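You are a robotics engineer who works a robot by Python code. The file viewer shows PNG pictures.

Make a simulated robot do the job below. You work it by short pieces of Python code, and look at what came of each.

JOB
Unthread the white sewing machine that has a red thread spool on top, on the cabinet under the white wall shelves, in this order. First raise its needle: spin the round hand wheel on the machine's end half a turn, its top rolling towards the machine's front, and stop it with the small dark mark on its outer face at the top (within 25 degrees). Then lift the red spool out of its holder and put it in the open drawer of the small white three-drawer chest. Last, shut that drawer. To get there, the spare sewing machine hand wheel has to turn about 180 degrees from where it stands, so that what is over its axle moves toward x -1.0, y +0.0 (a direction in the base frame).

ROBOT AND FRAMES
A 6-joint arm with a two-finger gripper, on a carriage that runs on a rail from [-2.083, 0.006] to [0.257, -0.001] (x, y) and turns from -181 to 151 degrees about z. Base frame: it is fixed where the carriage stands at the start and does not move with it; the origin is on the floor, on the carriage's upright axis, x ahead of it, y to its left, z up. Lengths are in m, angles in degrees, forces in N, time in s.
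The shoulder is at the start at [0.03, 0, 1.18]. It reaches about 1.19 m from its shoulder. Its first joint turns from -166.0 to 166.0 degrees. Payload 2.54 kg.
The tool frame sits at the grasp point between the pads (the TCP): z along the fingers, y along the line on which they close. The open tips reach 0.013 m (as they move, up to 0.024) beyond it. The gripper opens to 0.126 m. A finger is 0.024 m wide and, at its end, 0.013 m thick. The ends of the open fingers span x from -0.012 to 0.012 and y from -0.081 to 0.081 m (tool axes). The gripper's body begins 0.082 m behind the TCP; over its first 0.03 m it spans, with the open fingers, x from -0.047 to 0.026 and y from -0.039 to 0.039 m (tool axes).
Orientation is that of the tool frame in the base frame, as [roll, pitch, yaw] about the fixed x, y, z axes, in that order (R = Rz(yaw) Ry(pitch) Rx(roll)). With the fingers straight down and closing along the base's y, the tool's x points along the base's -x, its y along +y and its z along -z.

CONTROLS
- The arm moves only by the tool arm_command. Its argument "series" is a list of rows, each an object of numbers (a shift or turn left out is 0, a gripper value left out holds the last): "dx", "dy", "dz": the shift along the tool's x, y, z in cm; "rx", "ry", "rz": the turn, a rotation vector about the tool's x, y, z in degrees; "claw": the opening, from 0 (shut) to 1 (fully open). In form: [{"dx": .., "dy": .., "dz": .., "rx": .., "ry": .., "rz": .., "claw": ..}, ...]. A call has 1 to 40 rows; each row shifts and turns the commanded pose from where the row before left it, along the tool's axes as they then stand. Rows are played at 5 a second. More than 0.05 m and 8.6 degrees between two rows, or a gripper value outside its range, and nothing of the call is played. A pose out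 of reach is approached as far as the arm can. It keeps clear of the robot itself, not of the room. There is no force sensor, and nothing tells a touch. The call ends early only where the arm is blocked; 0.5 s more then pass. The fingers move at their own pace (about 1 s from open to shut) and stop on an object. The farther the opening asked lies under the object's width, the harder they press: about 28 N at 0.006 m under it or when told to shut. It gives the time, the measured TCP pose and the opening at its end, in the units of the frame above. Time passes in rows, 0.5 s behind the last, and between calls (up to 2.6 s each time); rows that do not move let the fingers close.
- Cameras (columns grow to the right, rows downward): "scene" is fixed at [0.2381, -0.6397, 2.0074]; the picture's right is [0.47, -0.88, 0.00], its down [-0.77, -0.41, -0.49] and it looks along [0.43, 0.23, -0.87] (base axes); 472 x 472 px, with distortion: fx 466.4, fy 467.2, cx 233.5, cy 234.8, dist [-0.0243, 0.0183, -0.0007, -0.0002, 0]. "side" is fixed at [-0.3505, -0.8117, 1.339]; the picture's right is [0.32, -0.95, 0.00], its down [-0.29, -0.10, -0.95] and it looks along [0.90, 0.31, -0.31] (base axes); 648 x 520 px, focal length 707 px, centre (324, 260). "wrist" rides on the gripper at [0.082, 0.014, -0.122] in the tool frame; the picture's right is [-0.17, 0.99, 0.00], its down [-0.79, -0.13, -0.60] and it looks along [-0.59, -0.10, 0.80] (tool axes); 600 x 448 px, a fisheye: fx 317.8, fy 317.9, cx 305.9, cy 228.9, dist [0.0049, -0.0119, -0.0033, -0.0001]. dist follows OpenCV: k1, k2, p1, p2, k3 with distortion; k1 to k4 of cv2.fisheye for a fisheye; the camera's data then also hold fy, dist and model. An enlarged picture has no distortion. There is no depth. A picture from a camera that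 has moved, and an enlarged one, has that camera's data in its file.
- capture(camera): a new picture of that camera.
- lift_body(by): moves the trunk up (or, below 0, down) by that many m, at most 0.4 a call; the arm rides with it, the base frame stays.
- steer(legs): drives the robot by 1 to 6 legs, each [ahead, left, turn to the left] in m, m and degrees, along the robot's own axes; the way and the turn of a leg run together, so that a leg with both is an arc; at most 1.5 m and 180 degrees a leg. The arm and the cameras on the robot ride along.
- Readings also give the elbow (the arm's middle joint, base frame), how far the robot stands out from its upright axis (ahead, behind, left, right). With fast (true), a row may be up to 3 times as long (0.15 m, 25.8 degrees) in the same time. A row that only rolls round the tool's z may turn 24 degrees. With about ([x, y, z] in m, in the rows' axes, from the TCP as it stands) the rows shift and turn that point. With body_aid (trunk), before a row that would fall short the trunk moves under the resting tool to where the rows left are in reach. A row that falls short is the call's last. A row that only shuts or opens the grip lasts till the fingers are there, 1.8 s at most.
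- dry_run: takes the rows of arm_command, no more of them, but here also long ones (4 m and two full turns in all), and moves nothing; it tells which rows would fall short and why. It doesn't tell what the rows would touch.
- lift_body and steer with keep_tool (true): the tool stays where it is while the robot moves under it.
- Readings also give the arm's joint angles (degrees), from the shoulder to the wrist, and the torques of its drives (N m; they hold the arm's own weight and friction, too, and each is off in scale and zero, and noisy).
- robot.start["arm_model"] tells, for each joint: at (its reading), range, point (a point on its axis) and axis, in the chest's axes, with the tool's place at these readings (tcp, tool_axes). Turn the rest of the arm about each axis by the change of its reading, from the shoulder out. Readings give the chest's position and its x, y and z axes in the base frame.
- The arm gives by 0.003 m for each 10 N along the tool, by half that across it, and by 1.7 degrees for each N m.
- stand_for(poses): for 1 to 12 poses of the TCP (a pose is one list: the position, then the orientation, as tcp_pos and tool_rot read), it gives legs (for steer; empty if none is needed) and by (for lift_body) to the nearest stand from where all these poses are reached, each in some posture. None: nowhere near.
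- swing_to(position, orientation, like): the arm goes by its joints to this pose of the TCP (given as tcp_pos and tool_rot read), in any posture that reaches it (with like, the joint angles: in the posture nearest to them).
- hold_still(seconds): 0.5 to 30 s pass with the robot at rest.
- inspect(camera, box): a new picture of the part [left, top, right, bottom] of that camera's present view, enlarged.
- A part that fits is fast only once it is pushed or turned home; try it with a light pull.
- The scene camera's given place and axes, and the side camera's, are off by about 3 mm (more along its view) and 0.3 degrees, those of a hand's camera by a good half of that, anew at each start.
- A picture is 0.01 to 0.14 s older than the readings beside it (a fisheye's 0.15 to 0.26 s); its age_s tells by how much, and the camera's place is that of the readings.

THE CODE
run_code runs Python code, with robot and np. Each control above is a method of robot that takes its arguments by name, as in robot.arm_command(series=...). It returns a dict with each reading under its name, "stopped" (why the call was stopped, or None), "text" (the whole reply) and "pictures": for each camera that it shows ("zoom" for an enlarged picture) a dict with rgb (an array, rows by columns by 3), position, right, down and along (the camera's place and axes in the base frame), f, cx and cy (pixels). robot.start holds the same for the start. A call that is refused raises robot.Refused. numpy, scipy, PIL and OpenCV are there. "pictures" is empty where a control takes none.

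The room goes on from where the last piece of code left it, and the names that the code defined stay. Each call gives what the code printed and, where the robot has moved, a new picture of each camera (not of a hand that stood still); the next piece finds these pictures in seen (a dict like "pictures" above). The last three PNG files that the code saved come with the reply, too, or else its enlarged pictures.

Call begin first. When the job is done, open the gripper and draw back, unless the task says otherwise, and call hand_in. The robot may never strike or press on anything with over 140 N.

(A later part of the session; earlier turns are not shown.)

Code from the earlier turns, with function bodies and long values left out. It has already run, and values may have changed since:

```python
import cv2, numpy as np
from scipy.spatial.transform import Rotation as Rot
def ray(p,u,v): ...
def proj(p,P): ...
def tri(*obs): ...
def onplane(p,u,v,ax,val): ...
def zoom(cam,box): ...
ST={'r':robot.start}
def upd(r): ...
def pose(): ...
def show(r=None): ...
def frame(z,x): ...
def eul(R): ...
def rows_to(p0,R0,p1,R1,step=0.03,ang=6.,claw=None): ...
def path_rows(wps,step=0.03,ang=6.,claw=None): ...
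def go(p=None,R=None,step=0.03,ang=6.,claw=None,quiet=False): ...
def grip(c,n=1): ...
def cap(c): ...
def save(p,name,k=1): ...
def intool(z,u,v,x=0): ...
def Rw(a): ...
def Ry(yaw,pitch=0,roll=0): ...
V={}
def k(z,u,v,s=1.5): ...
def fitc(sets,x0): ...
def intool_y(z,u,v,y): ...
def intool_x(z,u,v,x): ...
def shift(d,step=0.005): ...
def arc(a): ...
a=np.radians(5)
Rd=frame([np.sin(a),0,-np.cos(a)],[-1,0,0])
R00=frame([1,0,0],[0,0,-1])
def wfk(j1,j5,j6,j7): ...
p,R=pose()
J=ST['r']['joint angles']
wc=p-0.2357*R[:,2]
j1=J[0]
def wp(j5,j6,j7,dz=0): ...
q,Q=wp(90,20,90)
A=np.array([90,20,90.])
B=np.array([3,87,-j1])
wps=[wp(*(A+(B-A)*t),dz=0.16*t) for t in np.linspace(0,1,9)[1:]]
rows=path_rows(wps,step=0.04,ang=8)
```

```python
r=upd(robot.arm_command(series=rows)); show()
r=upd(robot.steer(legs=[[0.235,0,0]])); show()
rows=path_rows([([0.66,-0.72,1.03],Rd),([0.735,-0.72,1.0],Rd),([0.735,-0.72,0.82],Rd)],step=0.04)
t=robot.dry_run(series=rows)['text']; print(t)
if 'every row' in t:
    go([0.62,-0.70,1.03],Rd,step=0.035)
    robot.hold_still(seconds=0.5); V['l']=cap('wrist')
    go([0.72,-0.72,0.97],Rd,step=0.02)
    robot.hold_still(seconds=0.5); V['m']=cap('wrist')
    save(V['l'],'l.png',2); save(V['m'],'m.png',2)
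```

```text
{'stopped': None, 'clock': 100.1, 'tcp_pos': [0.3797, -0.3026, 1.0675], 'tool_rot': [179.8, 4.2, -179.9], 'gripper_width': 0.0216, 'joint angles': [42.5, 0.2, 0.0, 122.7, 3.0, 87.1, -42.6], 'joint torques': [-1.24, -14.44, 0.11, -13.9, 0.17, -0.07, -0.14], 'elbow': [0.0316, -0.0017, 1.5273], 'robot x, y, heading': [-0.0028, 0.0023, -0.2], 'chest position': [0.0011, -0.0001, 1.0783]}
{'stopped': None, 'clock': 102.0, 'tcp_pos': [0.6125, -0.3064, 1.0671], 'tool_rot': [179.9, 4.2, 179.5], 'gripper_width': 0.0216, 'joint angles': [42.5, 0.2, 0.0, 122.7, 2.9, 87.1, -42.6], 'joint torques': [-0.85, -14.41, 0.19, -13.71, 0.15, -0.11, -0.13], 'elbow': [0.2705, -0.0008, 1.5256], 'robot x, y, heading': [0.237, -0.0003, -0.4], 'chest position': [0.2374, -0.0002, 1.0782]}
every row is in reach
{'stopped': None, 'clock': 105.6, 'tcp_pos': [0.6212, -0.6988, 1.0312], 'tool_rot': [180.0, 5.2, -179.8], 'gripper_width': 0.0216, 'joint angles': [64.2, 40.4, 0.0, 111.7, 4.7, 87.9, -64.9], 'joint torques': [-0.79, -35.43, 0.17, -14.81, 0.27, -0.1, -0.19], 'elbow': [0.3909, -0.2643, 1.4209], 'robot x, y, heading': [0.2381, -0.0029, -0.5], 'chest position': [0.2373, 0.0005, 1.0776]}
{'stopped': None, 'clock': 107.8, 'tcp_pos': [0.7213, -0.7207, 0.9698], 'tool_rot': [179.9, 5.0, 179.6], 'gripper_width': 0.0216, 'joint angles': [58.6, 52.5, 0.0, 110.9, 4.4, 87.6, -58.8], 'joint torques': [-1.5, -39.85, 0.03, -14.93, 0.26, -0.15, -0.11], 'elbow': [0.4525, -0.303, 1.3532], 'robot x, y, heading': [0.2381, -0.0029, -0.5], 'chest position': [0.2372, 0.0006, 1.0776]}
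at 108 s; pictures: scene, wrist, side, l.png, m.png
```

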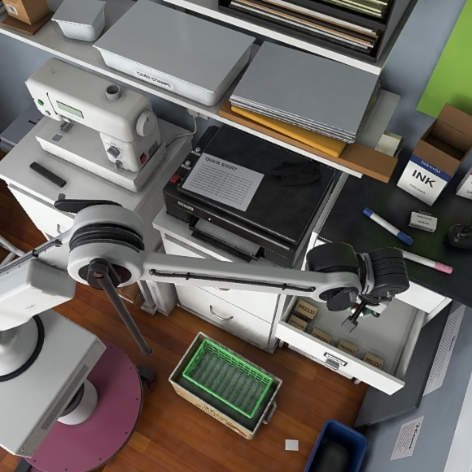

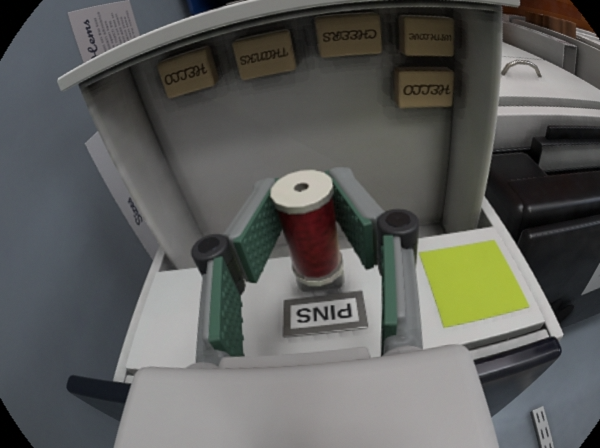

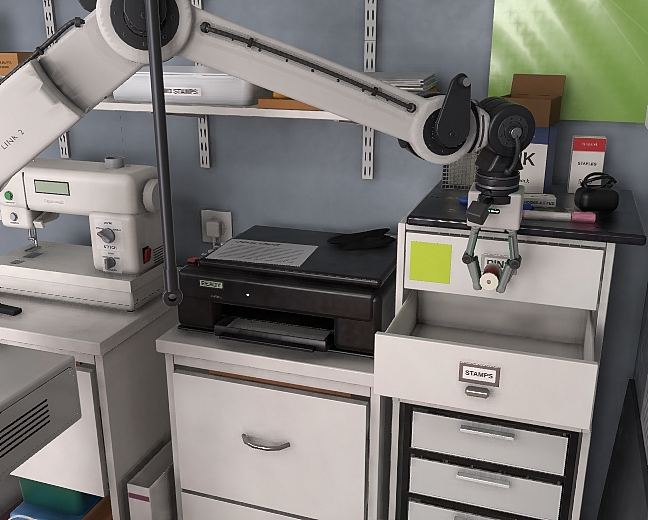

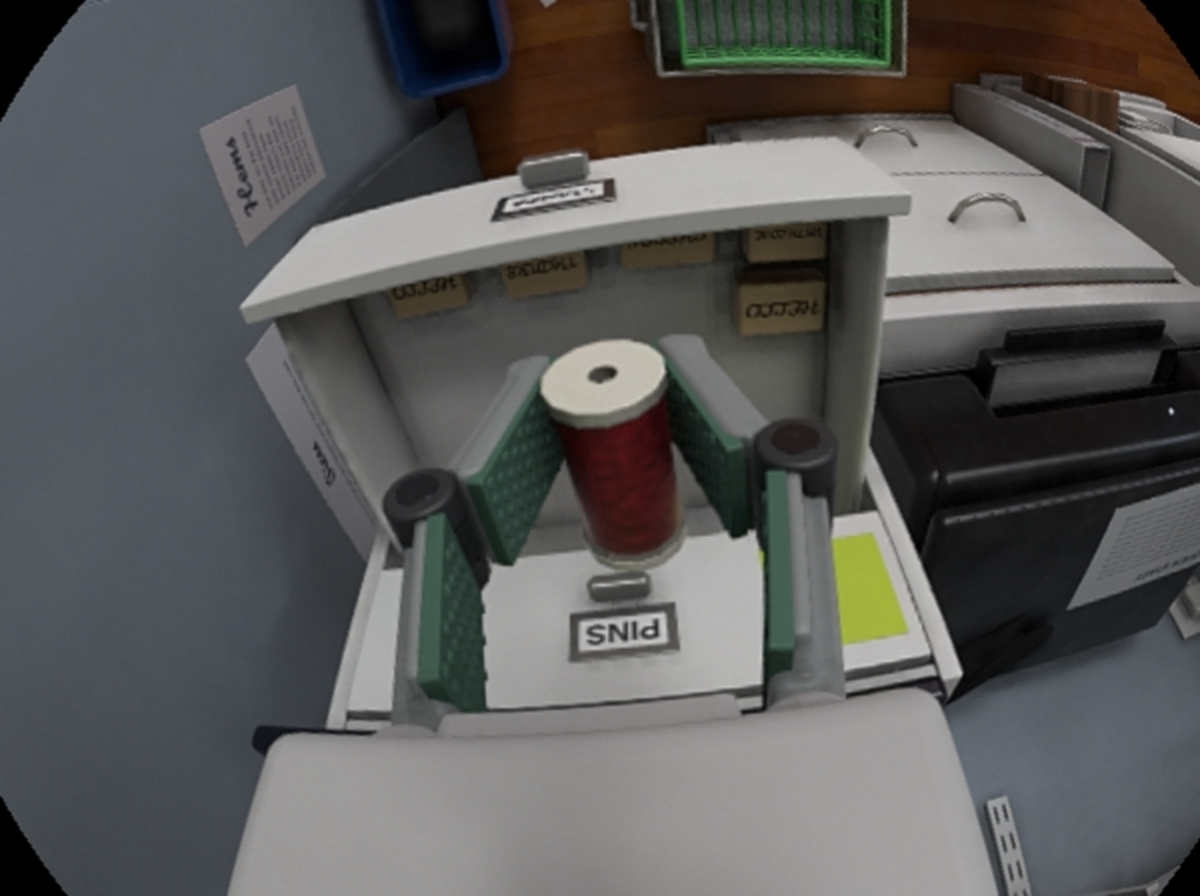

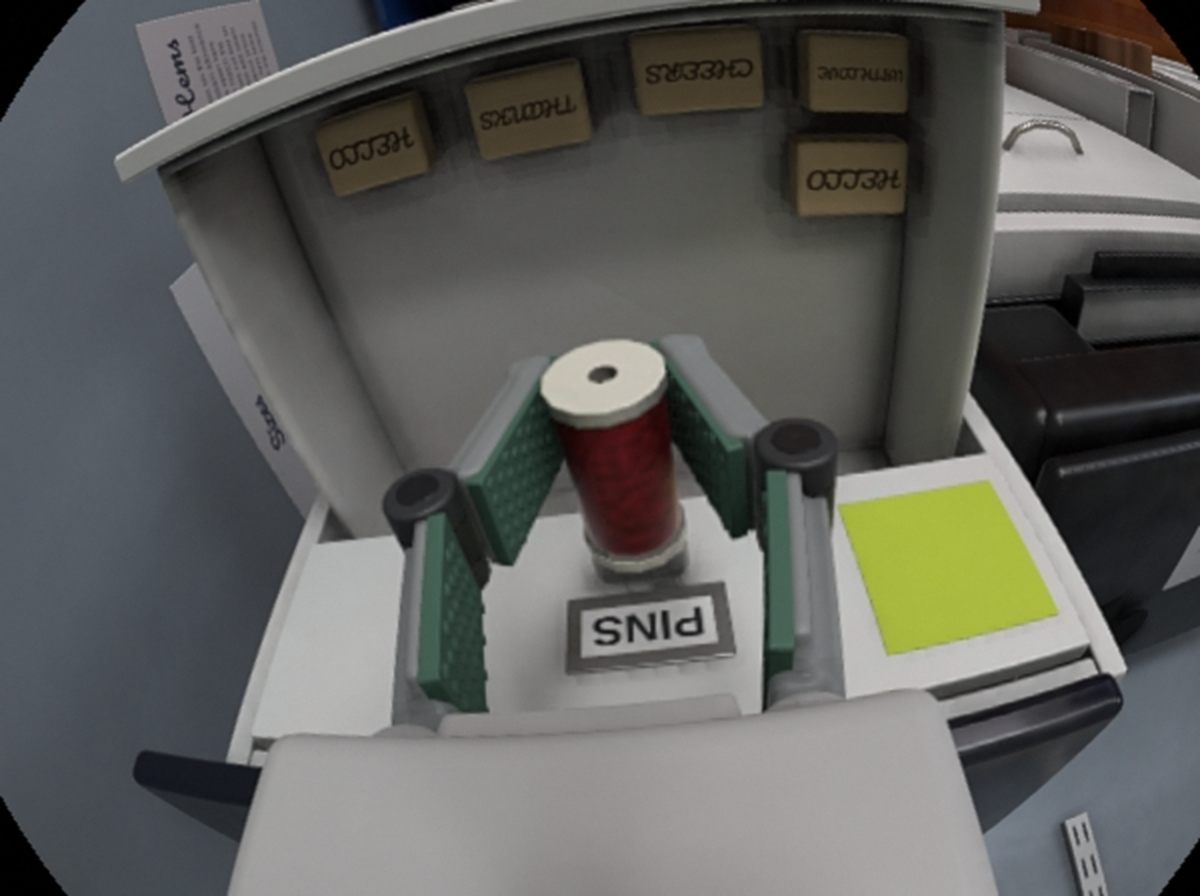

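```python
l,m=V['l'],V['m']
def h(z,u,v): return k(z,u,v,2)
print('stamp corner HELLO r',tri(h(l,740,334),h(m,798,215)),tri(h(l,822,329),h(m,905,212)))
print('THANKS corner',tri(h(l,586,287),h(m,592,139)),tri(h(l,508,298),h(m,485,159)))
print('CHEERS corner',tri(h(l,623,267),h(m,645,114)))
print('front top inner corners',tri(h(l,909,214),h(m,1037,12)),tri(h(l,246,322),h(m,122,181)))
print('front top outer',tri(h(l,910,196),h(V['k'],232,868)) , tri(h(l,241,306),h(m,115,160),h(V['k'],238,515)))
print('PINS label',tri(h(l,570,661),h(m,566,673)),tri(h(l,678,650),h(m,735,657)))
print('PINS lower right',tri(h(l,878,510),h(m,982,454)))
print('black top corner',tri(h(l,254,735),h(m,137,760)))
print('sticker',tri(h(l,907,632),h(m,1056,614)))
# floor: the line where the floor meets the side walls
for u,v in [(905,250),(892,400)]: print('right floor line',[onplane(*h(m,u,v),1,y) for y in (-0.578,-0.584)])
zs=zoom('side',[360,230,640,454])
print('floor back corner',tri(h(m,885,445),k(zs,268,435,2)))
print('floor back corner2',tri(h(V['k'],104,637),k(zs,1035,533,2)))
print('front bottom',tri(h(l,838,138),k(zs,66,760,2)),tri(h(l,314,227),h(V['k'],290,580)))
print('handle',tri(h(l,553,165),h(V['k'],268,690)))
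```

```text
stamp corner HELLO r (array([ 0.738 , -0.634 ,  0.8085]), array([0.0002, 0.0002])) (array([ 0.7382, -0.5821,  0.8139]), array([0.0005, 0.0005]))
THANKS corner (array([ 0.688 , -0.7212,  0.8148]), array([0.0005, 0.0005])) (array([ 0.6879, -0.7679,  0.8114]), array([0.0004, 0.0004]))
CHEERS corner (array([ 0.6817, -0.6981,  0.8095]), array([0.001, 0.001]))
front top inner corners (array([ 0.634 , -0.5639,  0.8885]), array([0.0002, 0.0002])) (array([ 0.6325, -0.8867,  0.887 ]), array([0.0004, 0.0004]))
front top outer (array([ 0.6318, -0.5504,  0.8475]), array([0.0091, 0.0091])) (array([ 0.6237, -0.8831,  0.8887]), array([0.0013, 0.0014, 0.0021]))
PINS label (array([ 0.7684, -0.7416,  1.0032]), array([0.0003, 0.0003])) (array([ 0.8105, -0.6959,  0.9792]), array([0.0011, 0.0011]))
PINS lower right (array([ 0.837 , -0.5569,  0.8808]), array([0., 0.]))
black top corner (array([ 0.8163, -0.9445,  1.0199]), array([0., 0.]))
sticker (array([ 0.822 , -0.5729,  0.9826]), array([0.0004, 0.0004]))
right floor line [array([ 0.7614, -0.578 ,  0.8083]), array([ 0.7552, -0.584 ,  0.8212])]
right floor line [array([ 0.8547, -0.578 ,  0.8096]), array([ 0.8441, -0.584 ,  0.8224])]
floor back corner (array([ 0.8985, -0.5759,  0.7987]), array([0.0022, 0.0022]))
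floor back corner2 (array([ 0.9163, -0.8801,  0.7894]), array([0.0012, 0.0012]))
front bottom (array([ 0.624 , -0.564 ,  0.7868]), array([0.0004, 0.0004])) (array([ 0.6225, -0.8828,  0.7862]), array([0.0006, 0.0006]))
handle (array([ 0.6133, -0.7245,  0.8171]), array([0.001, 0.001]))
at 108 s; pictures: 155_zoom.png
```

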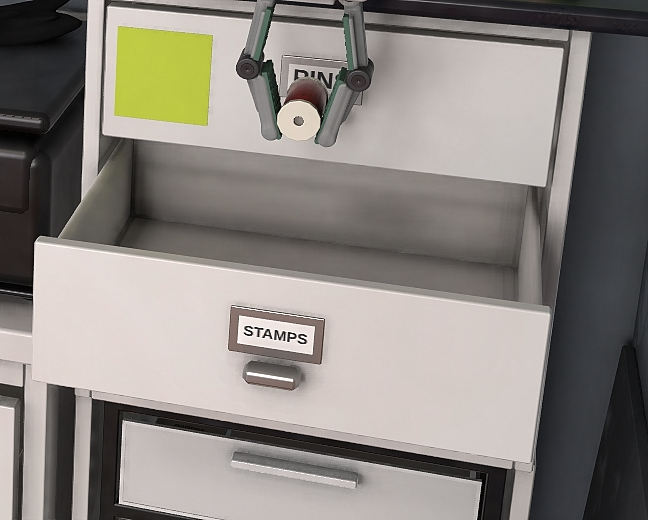

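```python
go([0.737,-0.74,0.93],Rd,step=0.015,quiet=True)
go([0.737,-0.74,0.85],Rd,step=0.012)
robot.hold_still(seconds=0.5); V['n']=cap('wrist'); save(V['n'],'n.png',2)
save(zoom('side',[380,120,640,420]),'s.png',1.5)
```

```text
{'stopped': None, 'clock': 111.4, 'tcp_pos': [0.737, -0.7417, 0.8498], 'tool_rot': [-179.9, 4.6, -179.9], 'gripper_width': 0.0216, 'joint angles': [58.3, 63.6, 0.0, 117.6, 3.9, 87.6, -58.9], 'joint torques': [-1.4, -41.52, 0.14, -14.19, 0.13, -0.18, -0.13], 'elbow': [0.4771, -0.3427, 1.2769], 'robot x, y, heading': [0.2381, -0.0029, -0.5], 'chest position': [0.2373, 0.0006, 1.0776]}
at 112 s; pictures: scene, wrist, side, n.png, s.png
```

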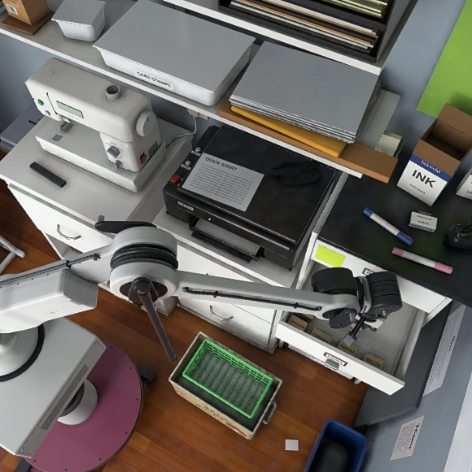

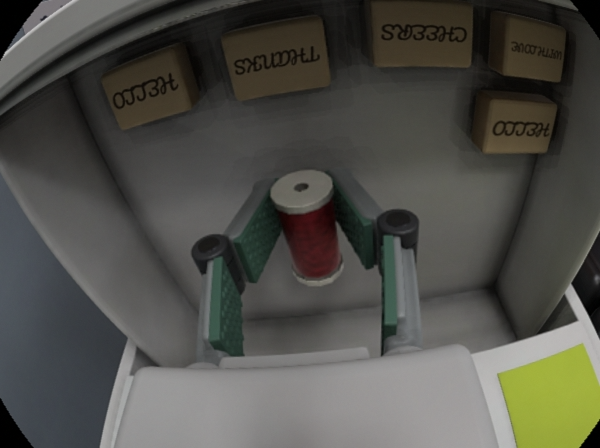

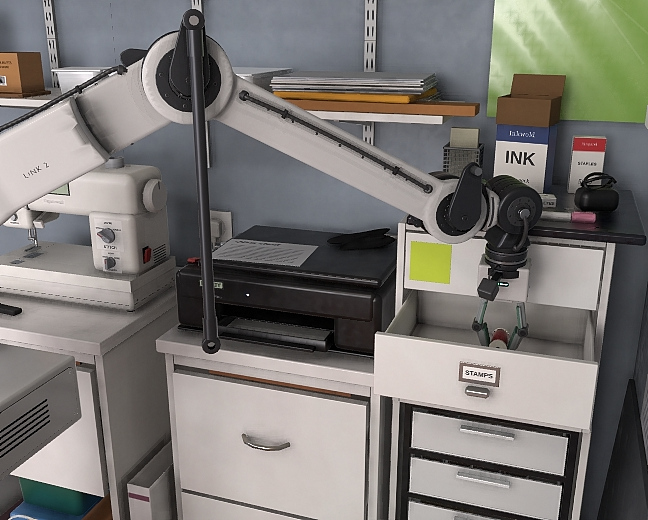

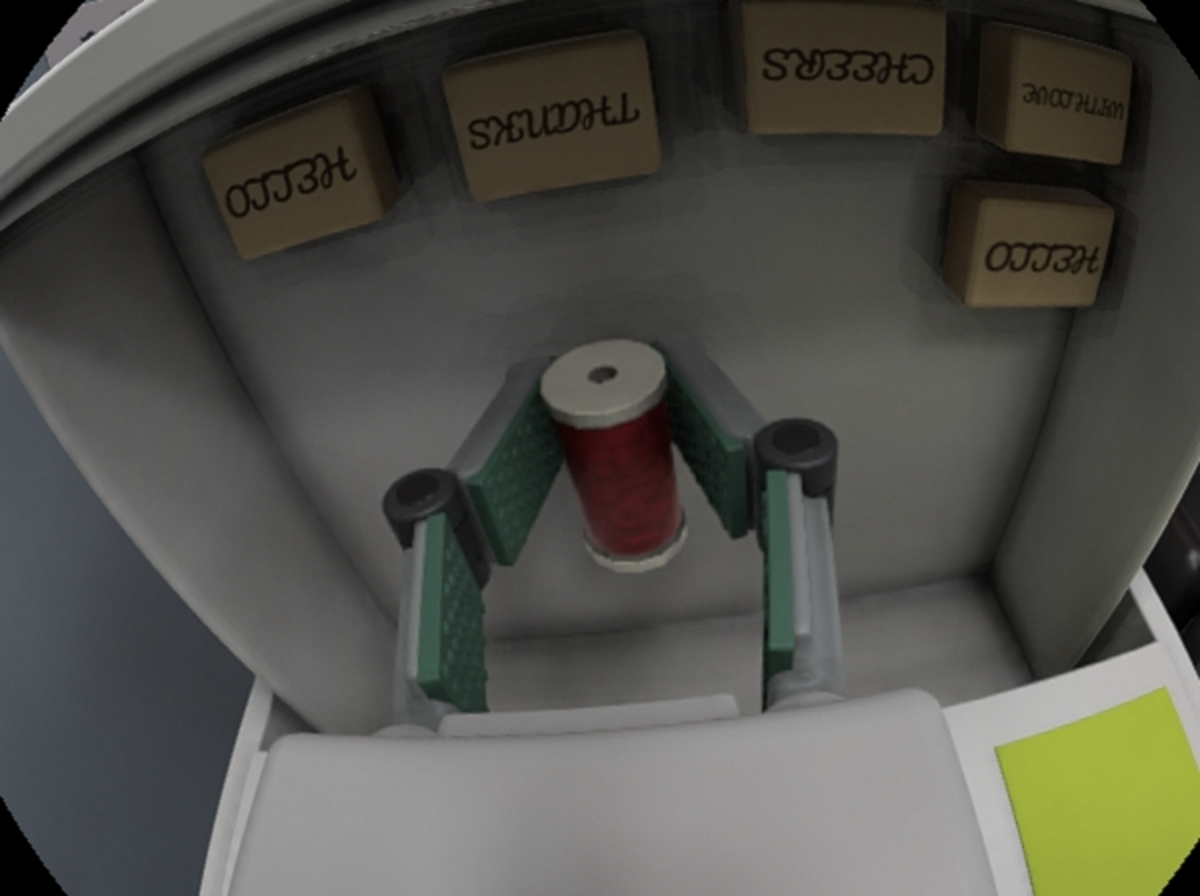

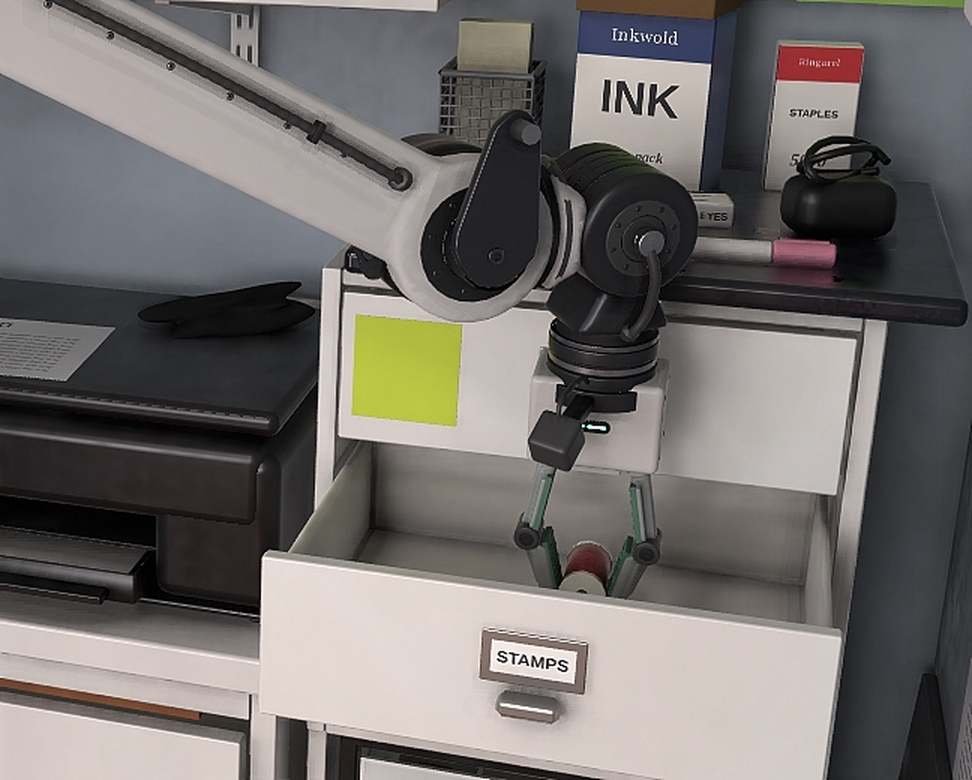

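```python
n=V['n']
print('HELLO top corner',tri(h(n,968,306),h(m,798,215),h(l,740,334)))
print('HELLO top near',tri(h(n,979,198),h(m,797,152)))
print('HELLO foot near',tri(h(n,957,180),h(m,790,136)))
P=tri(h(n,968,306),h(m,798,215),h(l,740,334))[0]
print('HELLO foot far',onplane(*h(n,944,278),1,P[1]),onplane(*h(n,957,180),1,P[1]))
print('back corner',tri(h(n,985,572),h(m,885,445),k(zs,268,435,2)))
```

```text
HELLO top corner (array([ 0.7348, -0.635 ,  0.8144]), array([0.0006, 0.0009, 0.0006]))
HELLO top near (array([ 0.7043, -0.633 ,  0.8107]), array([0.0023, 0.0023]))
HELLO foot near (array([ 0.7022, -0.6322,  0.7959]), array([0.0006, 0.0006]))
HELLO foot far [ 0.7335 -0.635   0.7981] [ 0.6999 -0.635   0.801 ]
back corner (array([ 0.9003, -0.5757,  0.7966]), array([0.0018, 0.0029, 0.0018]))
at 112 s; pictures: none, as the robot has not moved
```

```python
go([0.737,-0.74,0.823],Rd,step=0.005)
r=upd(robot.arm_command(series=[{'claw':c} for c in (0.18,0.21,0.24,0.27,0.30,0.33,0.36,0.40)])); show()
robot.hold_still(seconds=1.0)
save(cap('wrist'),'n.png',2)
```

```text
{'stopped': None, 'clock': 113.5, 'tcp_pos': [0.7356, -0.7406, 0.8249], 'tool_rot': [179.8, 5.1, -180.0], 'gripper_width': 0.0216, 'joint angles': [58.4, 65.4, 0.0, 120.0, 4.4, 87.5, -59.1], 'joint torques': [-1.22, -41.55, 0.13, -13.85, 0.18, -0.13, -0.15], 'elbow': [0.4803, -0.3487, 1.2679], 'robot x, y, heading': [0.2381, -0.0029, -0.5], 'chest position': [0.2373, 0.0005, 1.0776]}
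{'stopped': None, 'clock': 116.3, 'tcp_pos': [0.7357, -0.7406, 0.8244], 'tool_rot': [179.8, 5.1, -180.0], 'gripper_width': 0.049, 'joint angles': [58.4, 65.4, 0.0, 120.0, 4.4, 87.5, -59.1], 'joint torques': [-0.97, -42.01, 0.26, -14.16, 0.17, -0.08, -0.16], 'elbow': [0.4803, -0.3487, 1.2679], 'robot x, y, heading': [0.2381, -0.0029, -0.5], 'chest position': [0.2373, 0.0005, 1.0776]}
at 117 s; pictures: scene, wrist, side, n.png
```

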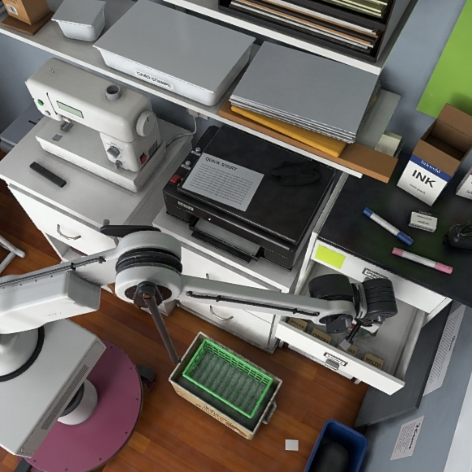

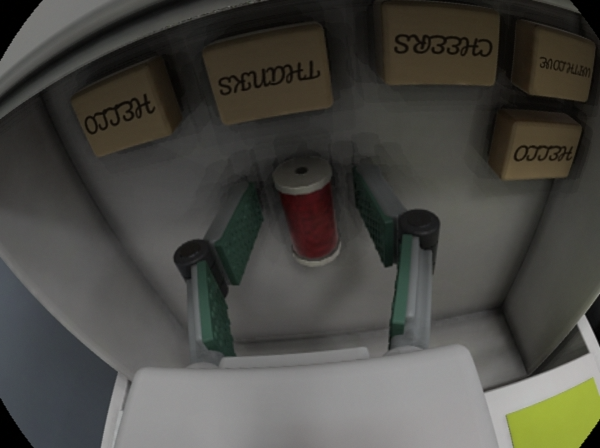

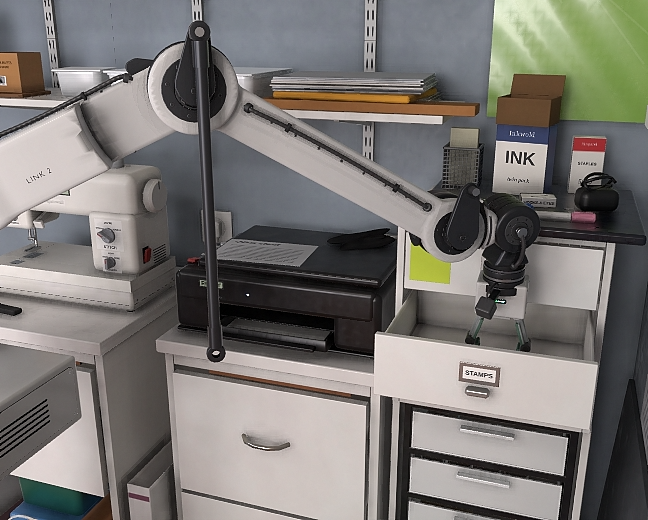

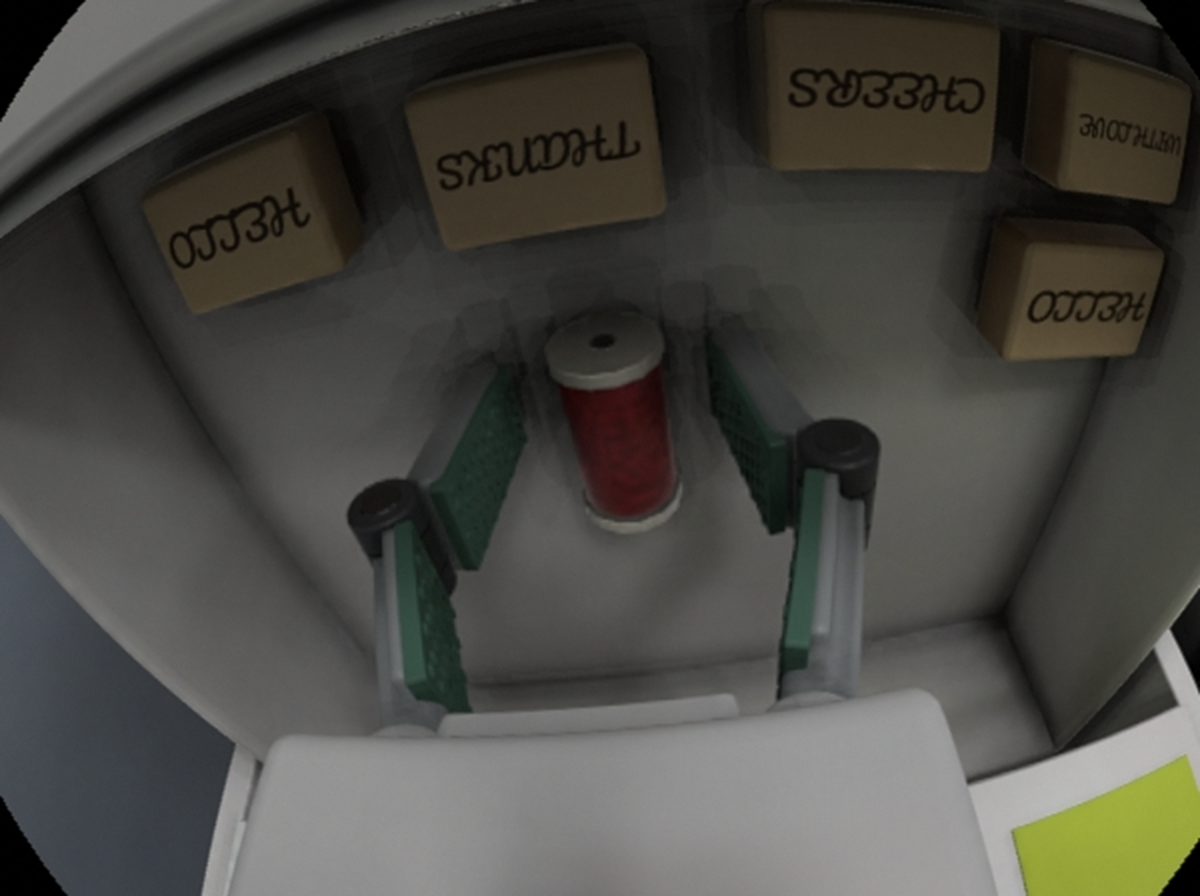

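```python
go([0.733,-0.74,0.88],Rd,step=0.012,quiet=True)
go([0.72,-0.73,0.97],Rd,step=0.025)
robot.hold_still(seconds=0.5); V['o']=cap('wrist'); save(V['o'],'o.png',1.5)
a=np.radians(35); Rp=frame([np.cos(a),0,-np.sin(a)],[0,0,-1])
wps=[([0.55,-0.68,0.98],Rd),([0.54,-0.67,0.94],Rp),([0.56,-0.67,0.86],Rp)]
print(robot.dry_run(series=path_rows(wps+[([0.80,-0.67,0.86],Rp)],step=0.04,ang=8))['text'])
r=upd(robot.arm_command(series=path_rows(wps,step=0.025,ang=6,claw=0.0))); show()
robot.hold_still(seconds=0.5)
save(zoom('side',[360,220,640,444]),'s.png',1.5)
```

```text
{'stopped': None, 'clock': 120.1, 'tcp_pos': [0.7183, -0.7275, 0.9714], 'tool_rot': [179.8, 5.1, -179.9], 'gripper_width': 0.0492, 'joint angles': [59.0, 53.1, 0.0, 110.0, 4.4, 87.6, -59.7], 'joint torques': [-0.84, -40.28, 0.16, -15.36, 0.24, -0.02, -0.17], 'elbow': [0.4506, -0.3081, 1.346], 'robot x, y, heading': [0.2381, -0.0029, -0.5], 'chest position': [0.2374, 0.0005, 1.0776]}
every row is in reach
{'stopped': None, 'clock': 125.4, 'tcp_pos': [0.5591, -0.6704, 0.8584], 'tool_rot': [-179.5, 55.0, -180.0], 'gripper_width': 0.0001, 'joint angles': [81.1, 53.4, 0.0, 148.4, 54.7, 82.7, -85.1], 'joint torques': [-1.52, -33.75, 0.06, -9.22, 1.29, -0.23, -0.11], 'elbow': [0.3195, -0.3561, 1.3456], 'robot x, y, heading': [0.2381, -0.0029, -0.5], 'chest position': [0.2373, 0.0005, 1.0776]}
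at 126 s; pictures: scene, wrist, side, o.png, s.png
```

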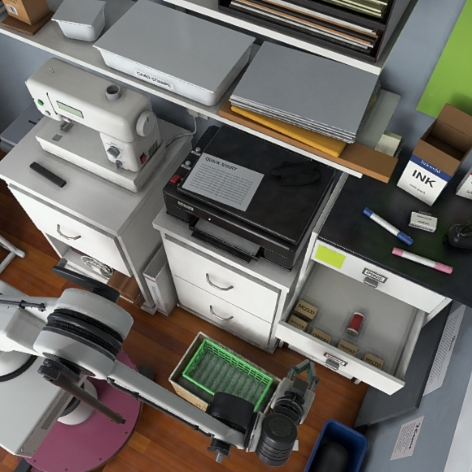

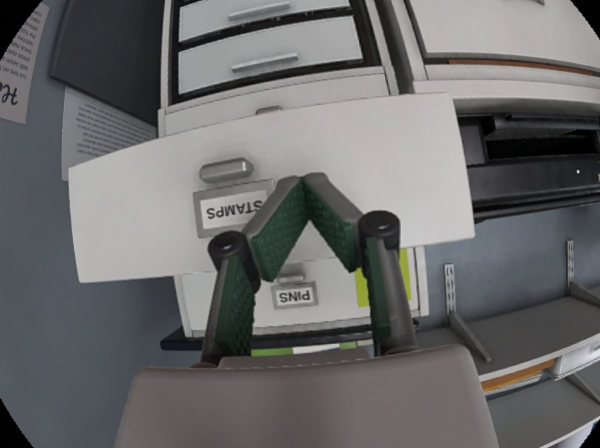

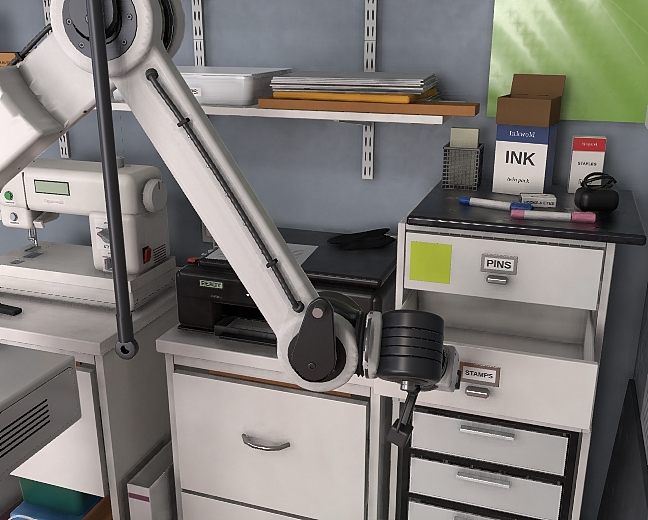

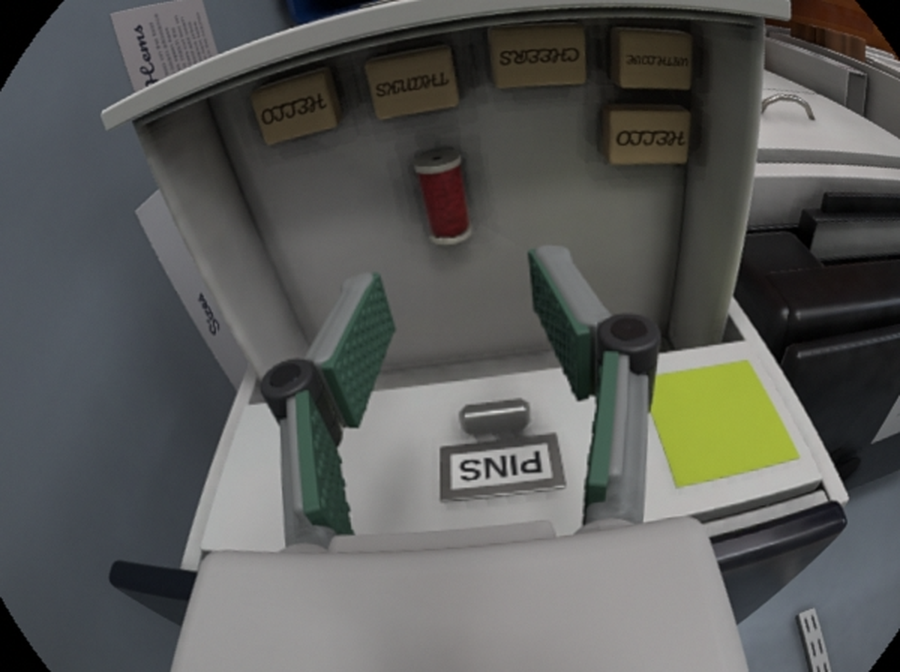

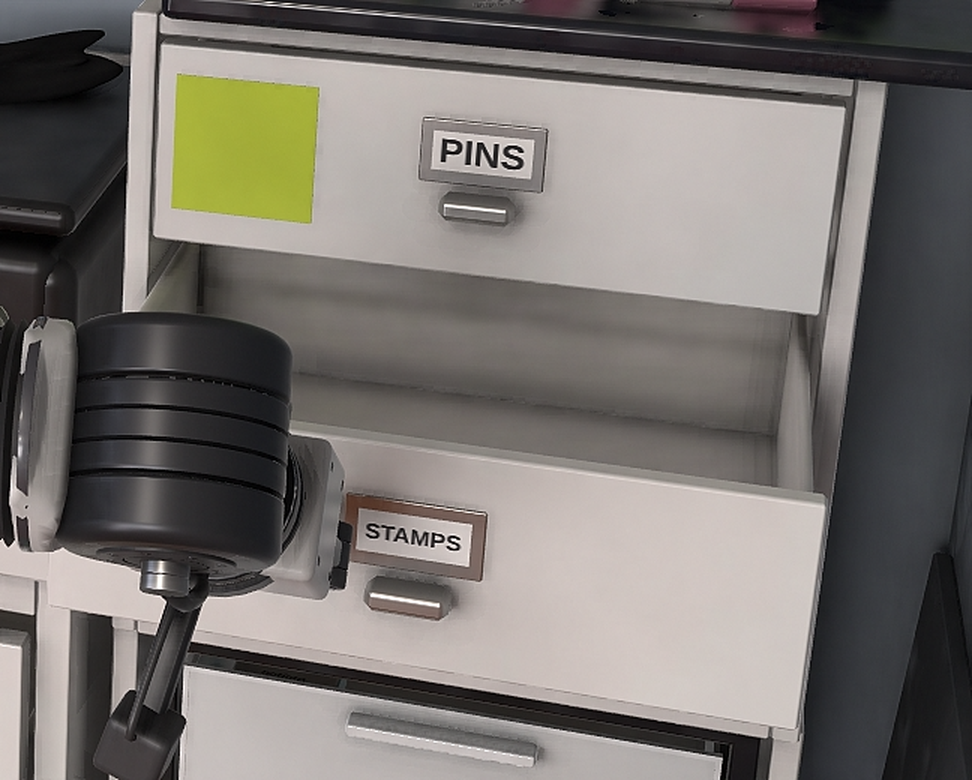

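```python
go([0.588,-0.67,0.858],Rp,step=0.008)
r=go([0.66,-0.67,0.858],Rp,step=0.004)
save(cap('scene'),'c1.png',1.5)
if not r['stopped']:
    r=go([0.78,-0.67,0.858],Rp,step=0.005)
robot.hold_still(seconds=0.5); V['p']=cap('wrist'); save(V['p'],'p.png',2)
save(zoom('scene',[290,220,460,390]),'c2.png',2)
```

```text
{'stopped': None, 'clock': 127.3, 'tcp_pos': [0.5904, -0.6693, 0.8585], 'tool_rot': [179.5, 54.5, 180.0], 'gripper_width': 0.0001, 'joint angles': [78.6, 53.8, 0.0, 147.5, 54.2, 81.4, -83.5], 'joint torques': [-1.37, -34.26, 0.1, -9.67, 1.42, -0.22, -0.11], 'elbow': [0.3391, -0.3559, 1.3418], 'robot x, y, heading': [0.2381, -0.0029, -0.5], 'chest position': [0.2373, 0.0004, 1.0776]}
{'stopped': None, 'clock': 131.2, 'tcp_pos': [0.6582, -0.6706, 0.8576], 'tool_rot': [-179.6, 55.4, 179.9], 'gripper_width': 0.0001, 'joint angles': [73.2, 55.1, 0.0, 146.2, 54.2, 76.1, -80.5], 'joint torques': [-3.5, -34.23, 0.09, -9.66, 1.44, -0.2, -0.16], 'elbow': [0.3708, -0.3557, 1.3325], 'robot x, y, heading': [0.2381, -0.0029, -0.5], 'chest position': [0.2372, 0.0005, 1.0776]}
{'stopped': None, 'clock': 136.7, 'tcp_pos': [0.7814, -0.6718, 0.8581], 'tool_rot': [179.7, 55.1, 179.7], 'gripper_width': 0.0001, 'joint angles': [64.0, 58.5, 0.0, 140.8, 52.4, 69.4, -74.6], 'joint torques': [-3.29, -36.42, 0.2, -11.04, 1.4, -0.31, -0.18], 'elbow': [0.4327, -0.3463, 1.3108], 'robot x, y, heading': [0.2381, -0.0029, -0.5], 'chest position': [0.2372, 0.0006, 1.0776]}
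at 137 s; pictures: scene, wrist, side, c1.png, p.png, c2.png
```

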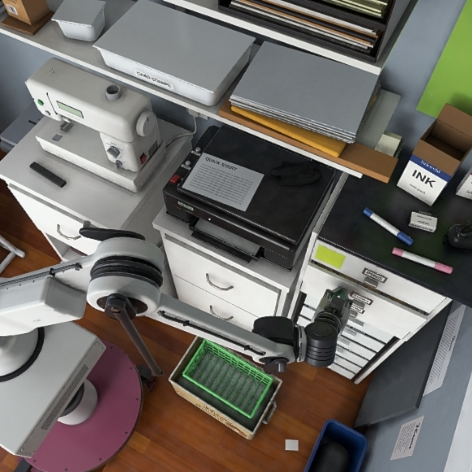

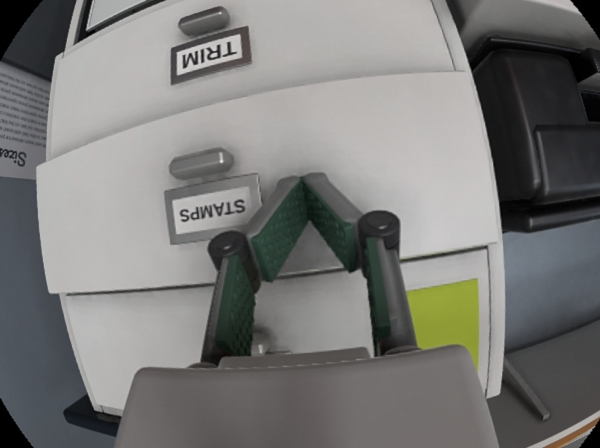

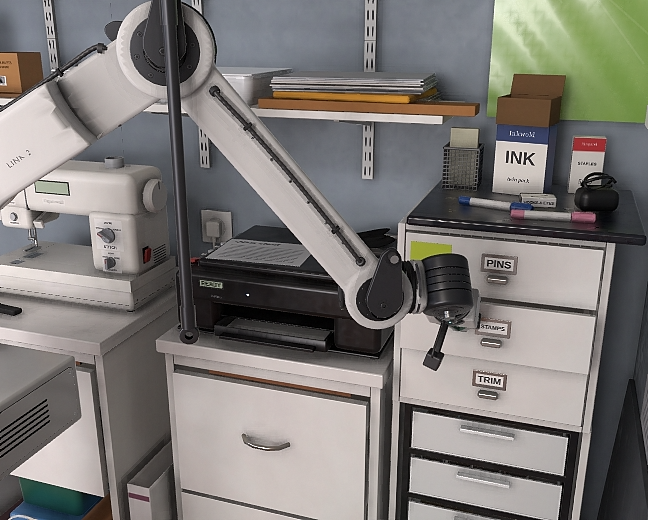

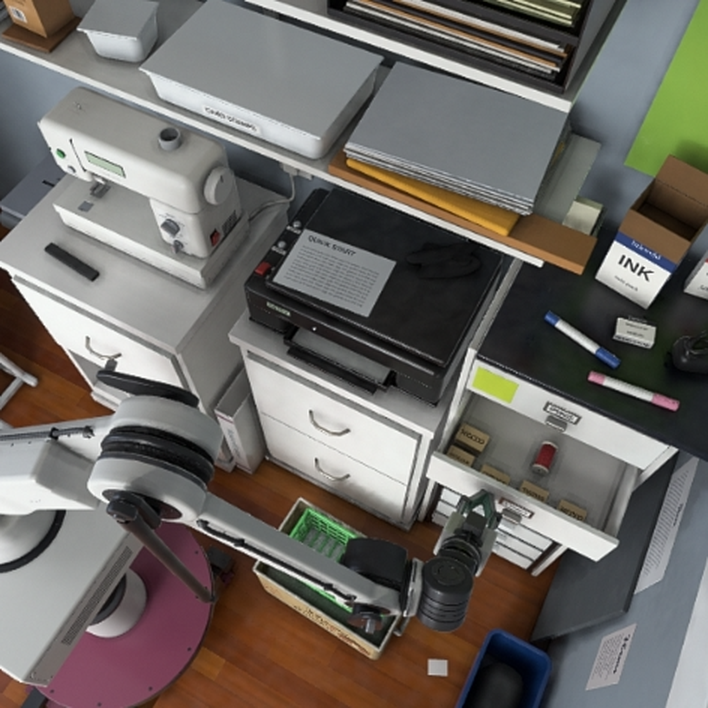

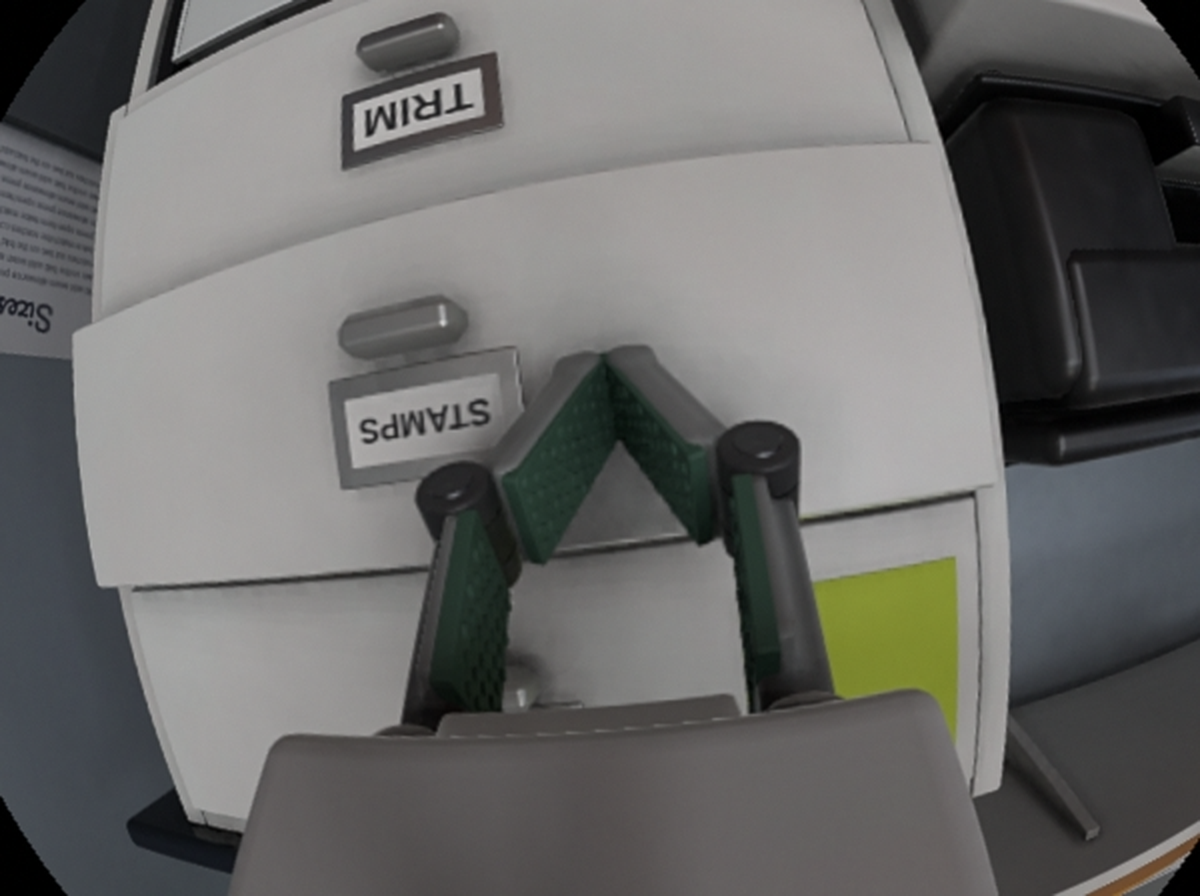

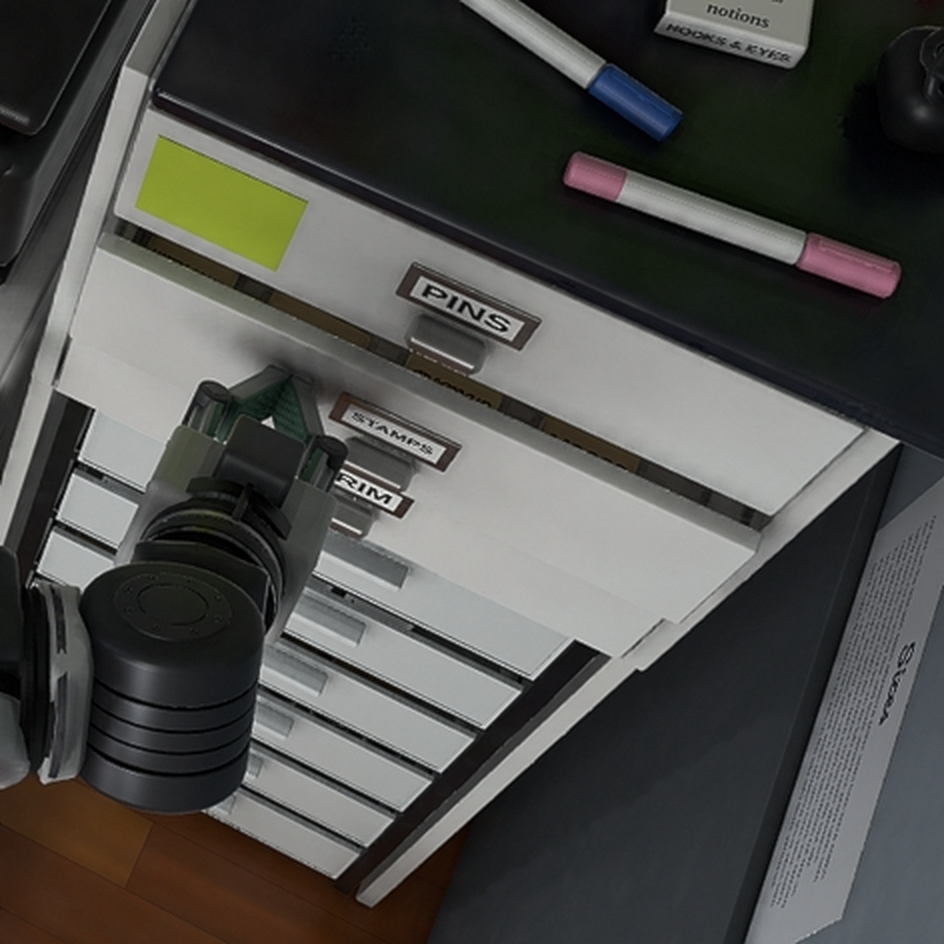

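```python
shift([0.010,0,0],0.003)
for i in range(6):
    r=shift([0.002,0,0],0.002)
    if r['stopped'] or r['joint torques'][0]<-7: break
robot.hold_still(seconds=0.5); V['q']=cap('wrist'); save(V['q'],'p.png',2)
save(zoom('scene',[290,220,460,390]),'c2.png',2)
```

```text
{'stopped': None, 'clock': 138.4, 'tcp_pos': [0.7906, -0.6698, 0.857], 'tool_rot': [179.6, 55.1, 179.7], 'gripper_width': 0.0001, 'joint angles': [63.3, 58.9, 0.0, 140.4, 52.2, 68.8, -74.1], 'joint torques': [-3.58, -36.57, 0.18, -11.27, 1.43, -0.29, -0.13], 'elbow': [0.4376, -0.3435, 1.3105], 'robot x, y, heading': [0.2381, -0.0029, -0.5], 'chest position': [0.2372, 0.0005, 1.0776]}
{'stopped': None, 'clock': 139.1, 'tcp_pos': [0.7926, -0.6693, 0.8579], 'tool_rot': [179.6, 55.1, 179.8], 'gripper_width': 0.0001, 'joint angles': [63.2, 59.0, 0.0, 140.3, 52.1, 68.7, -74.1], 'joint torques': [-3.5, -37.11, 0.1, -12.17, 1.55, -0.44, -0.07], 'elbow': [0.4395, -0.3454, 1.3088], 'robot x, y, heading': [0.2381, -0.0029, -0.5], 'chest position': [0.2371, 0.0005, 1.0776]}
{'stopped': None, 'clock': 139.7, 'tcp_pos': [0.7943, -0.6697, 0.8566], 'tool_rot': [179.6, 55.1, 179.8], 'gripper_width': 0.0001, 'joint angles': [63.1, 59.1, 0.0, 140.2, 52.2, 68.7, -74.0], 'joint torques': [-2.91, -36.37, 0.22, -11.14, 1.32, -0.54, -0.18], 'elbow': [0.436, -0.3452, 1.3064], 'robot x, y, heading': [0.2381, -0.0029, -0.5], 'chest position': [0.2371, 0.0006, 1.0776]}
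{'stopped': None, 'clock': 140.2, 'tcp_pos': [0.796, -0.6698, 0.8568], 'tool_rot': [179.6, 55.1, 179.7], 'gripper_width': 0.0001, 'joint angles': [63.0, 59.1, 0.0, 140.1, 52.0, 68.5, -73.8], 'joint torques': [-3.28, -37.24, 0.28, -12.35, 1.67, -0.44, -0.17], 'elbow': [0.439, -0.3443, 1.3097], 'robot x, y, heading': [0.2381, -0.0029, -0.6], 'chest position': [0.2372, 0.0005, 1.0776]}
{'stopped': None, 'clock': 140.8, 'tcp_pos': [0.7986, -0.6697, 0.8577], 'tool_rot': [179.6, 55.1, 179.7], 'gripper_width': 0.0001, 'joint angles': [62.8, 59.1, 0.0, 140.0, 52.0, 68.4, -73.7], 'joint torques': [-3.7, -37.44, 0.21, -11.86, 1.64, -0.37, -0.14], 'elbow': [0.4405, -0.3416, 1.3064], 'robot x, y, heading': [0.2381, -0.0029, -0.6], 'chest position': [0.2372, 0.0005, 1.0776]}
{'stopped': None, 'clock': 141.3, 'tcp_pos': [0.7991, -0.6708, 0.8569], 'tool_rot': [179.7, 55.0, 179.8], 'gripper_width': 0.0001, 'joint angles': [62.8, 59.2, 0.0, 139.9, 51.9, 68.4, -73.7], 'joint torques': [-4.48, -37.14, 0.19, -12.95, 1.96, -0.72, -0.09], 'elbow': [0.4433, -0.3453, 1.3087], 'robot x, y, heading': [0.2381, -0.0029, -0.6], 'chest position': [0.2371, 0.0005, 1.0776]}
{'stopped': None, 'clock': 141.7, 'tcp_pos': [0.7995, -0.6708, 0.8569], 'tool_rot': [179.7, 55.0, 179.7], 'gripper_width': 0.0001, 'joint angles': [62.7, 59.2, 0.0, 139.8, 51.9, 68.4, -73.7], 'joint torques': [-5.94, -36.86, 0.14, -13.99, 2.51, -1.1, -0.1], 'elbow': [0.4433, -0.3453, 1.3087], 'robot x, y, heading': [0.2381, -0.0029, -0.6], 'chest position': [0.2369, 0.0005, 1.0776]}
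at 142 s; pictures: scene, wrist, side, p.png, c2.png
```

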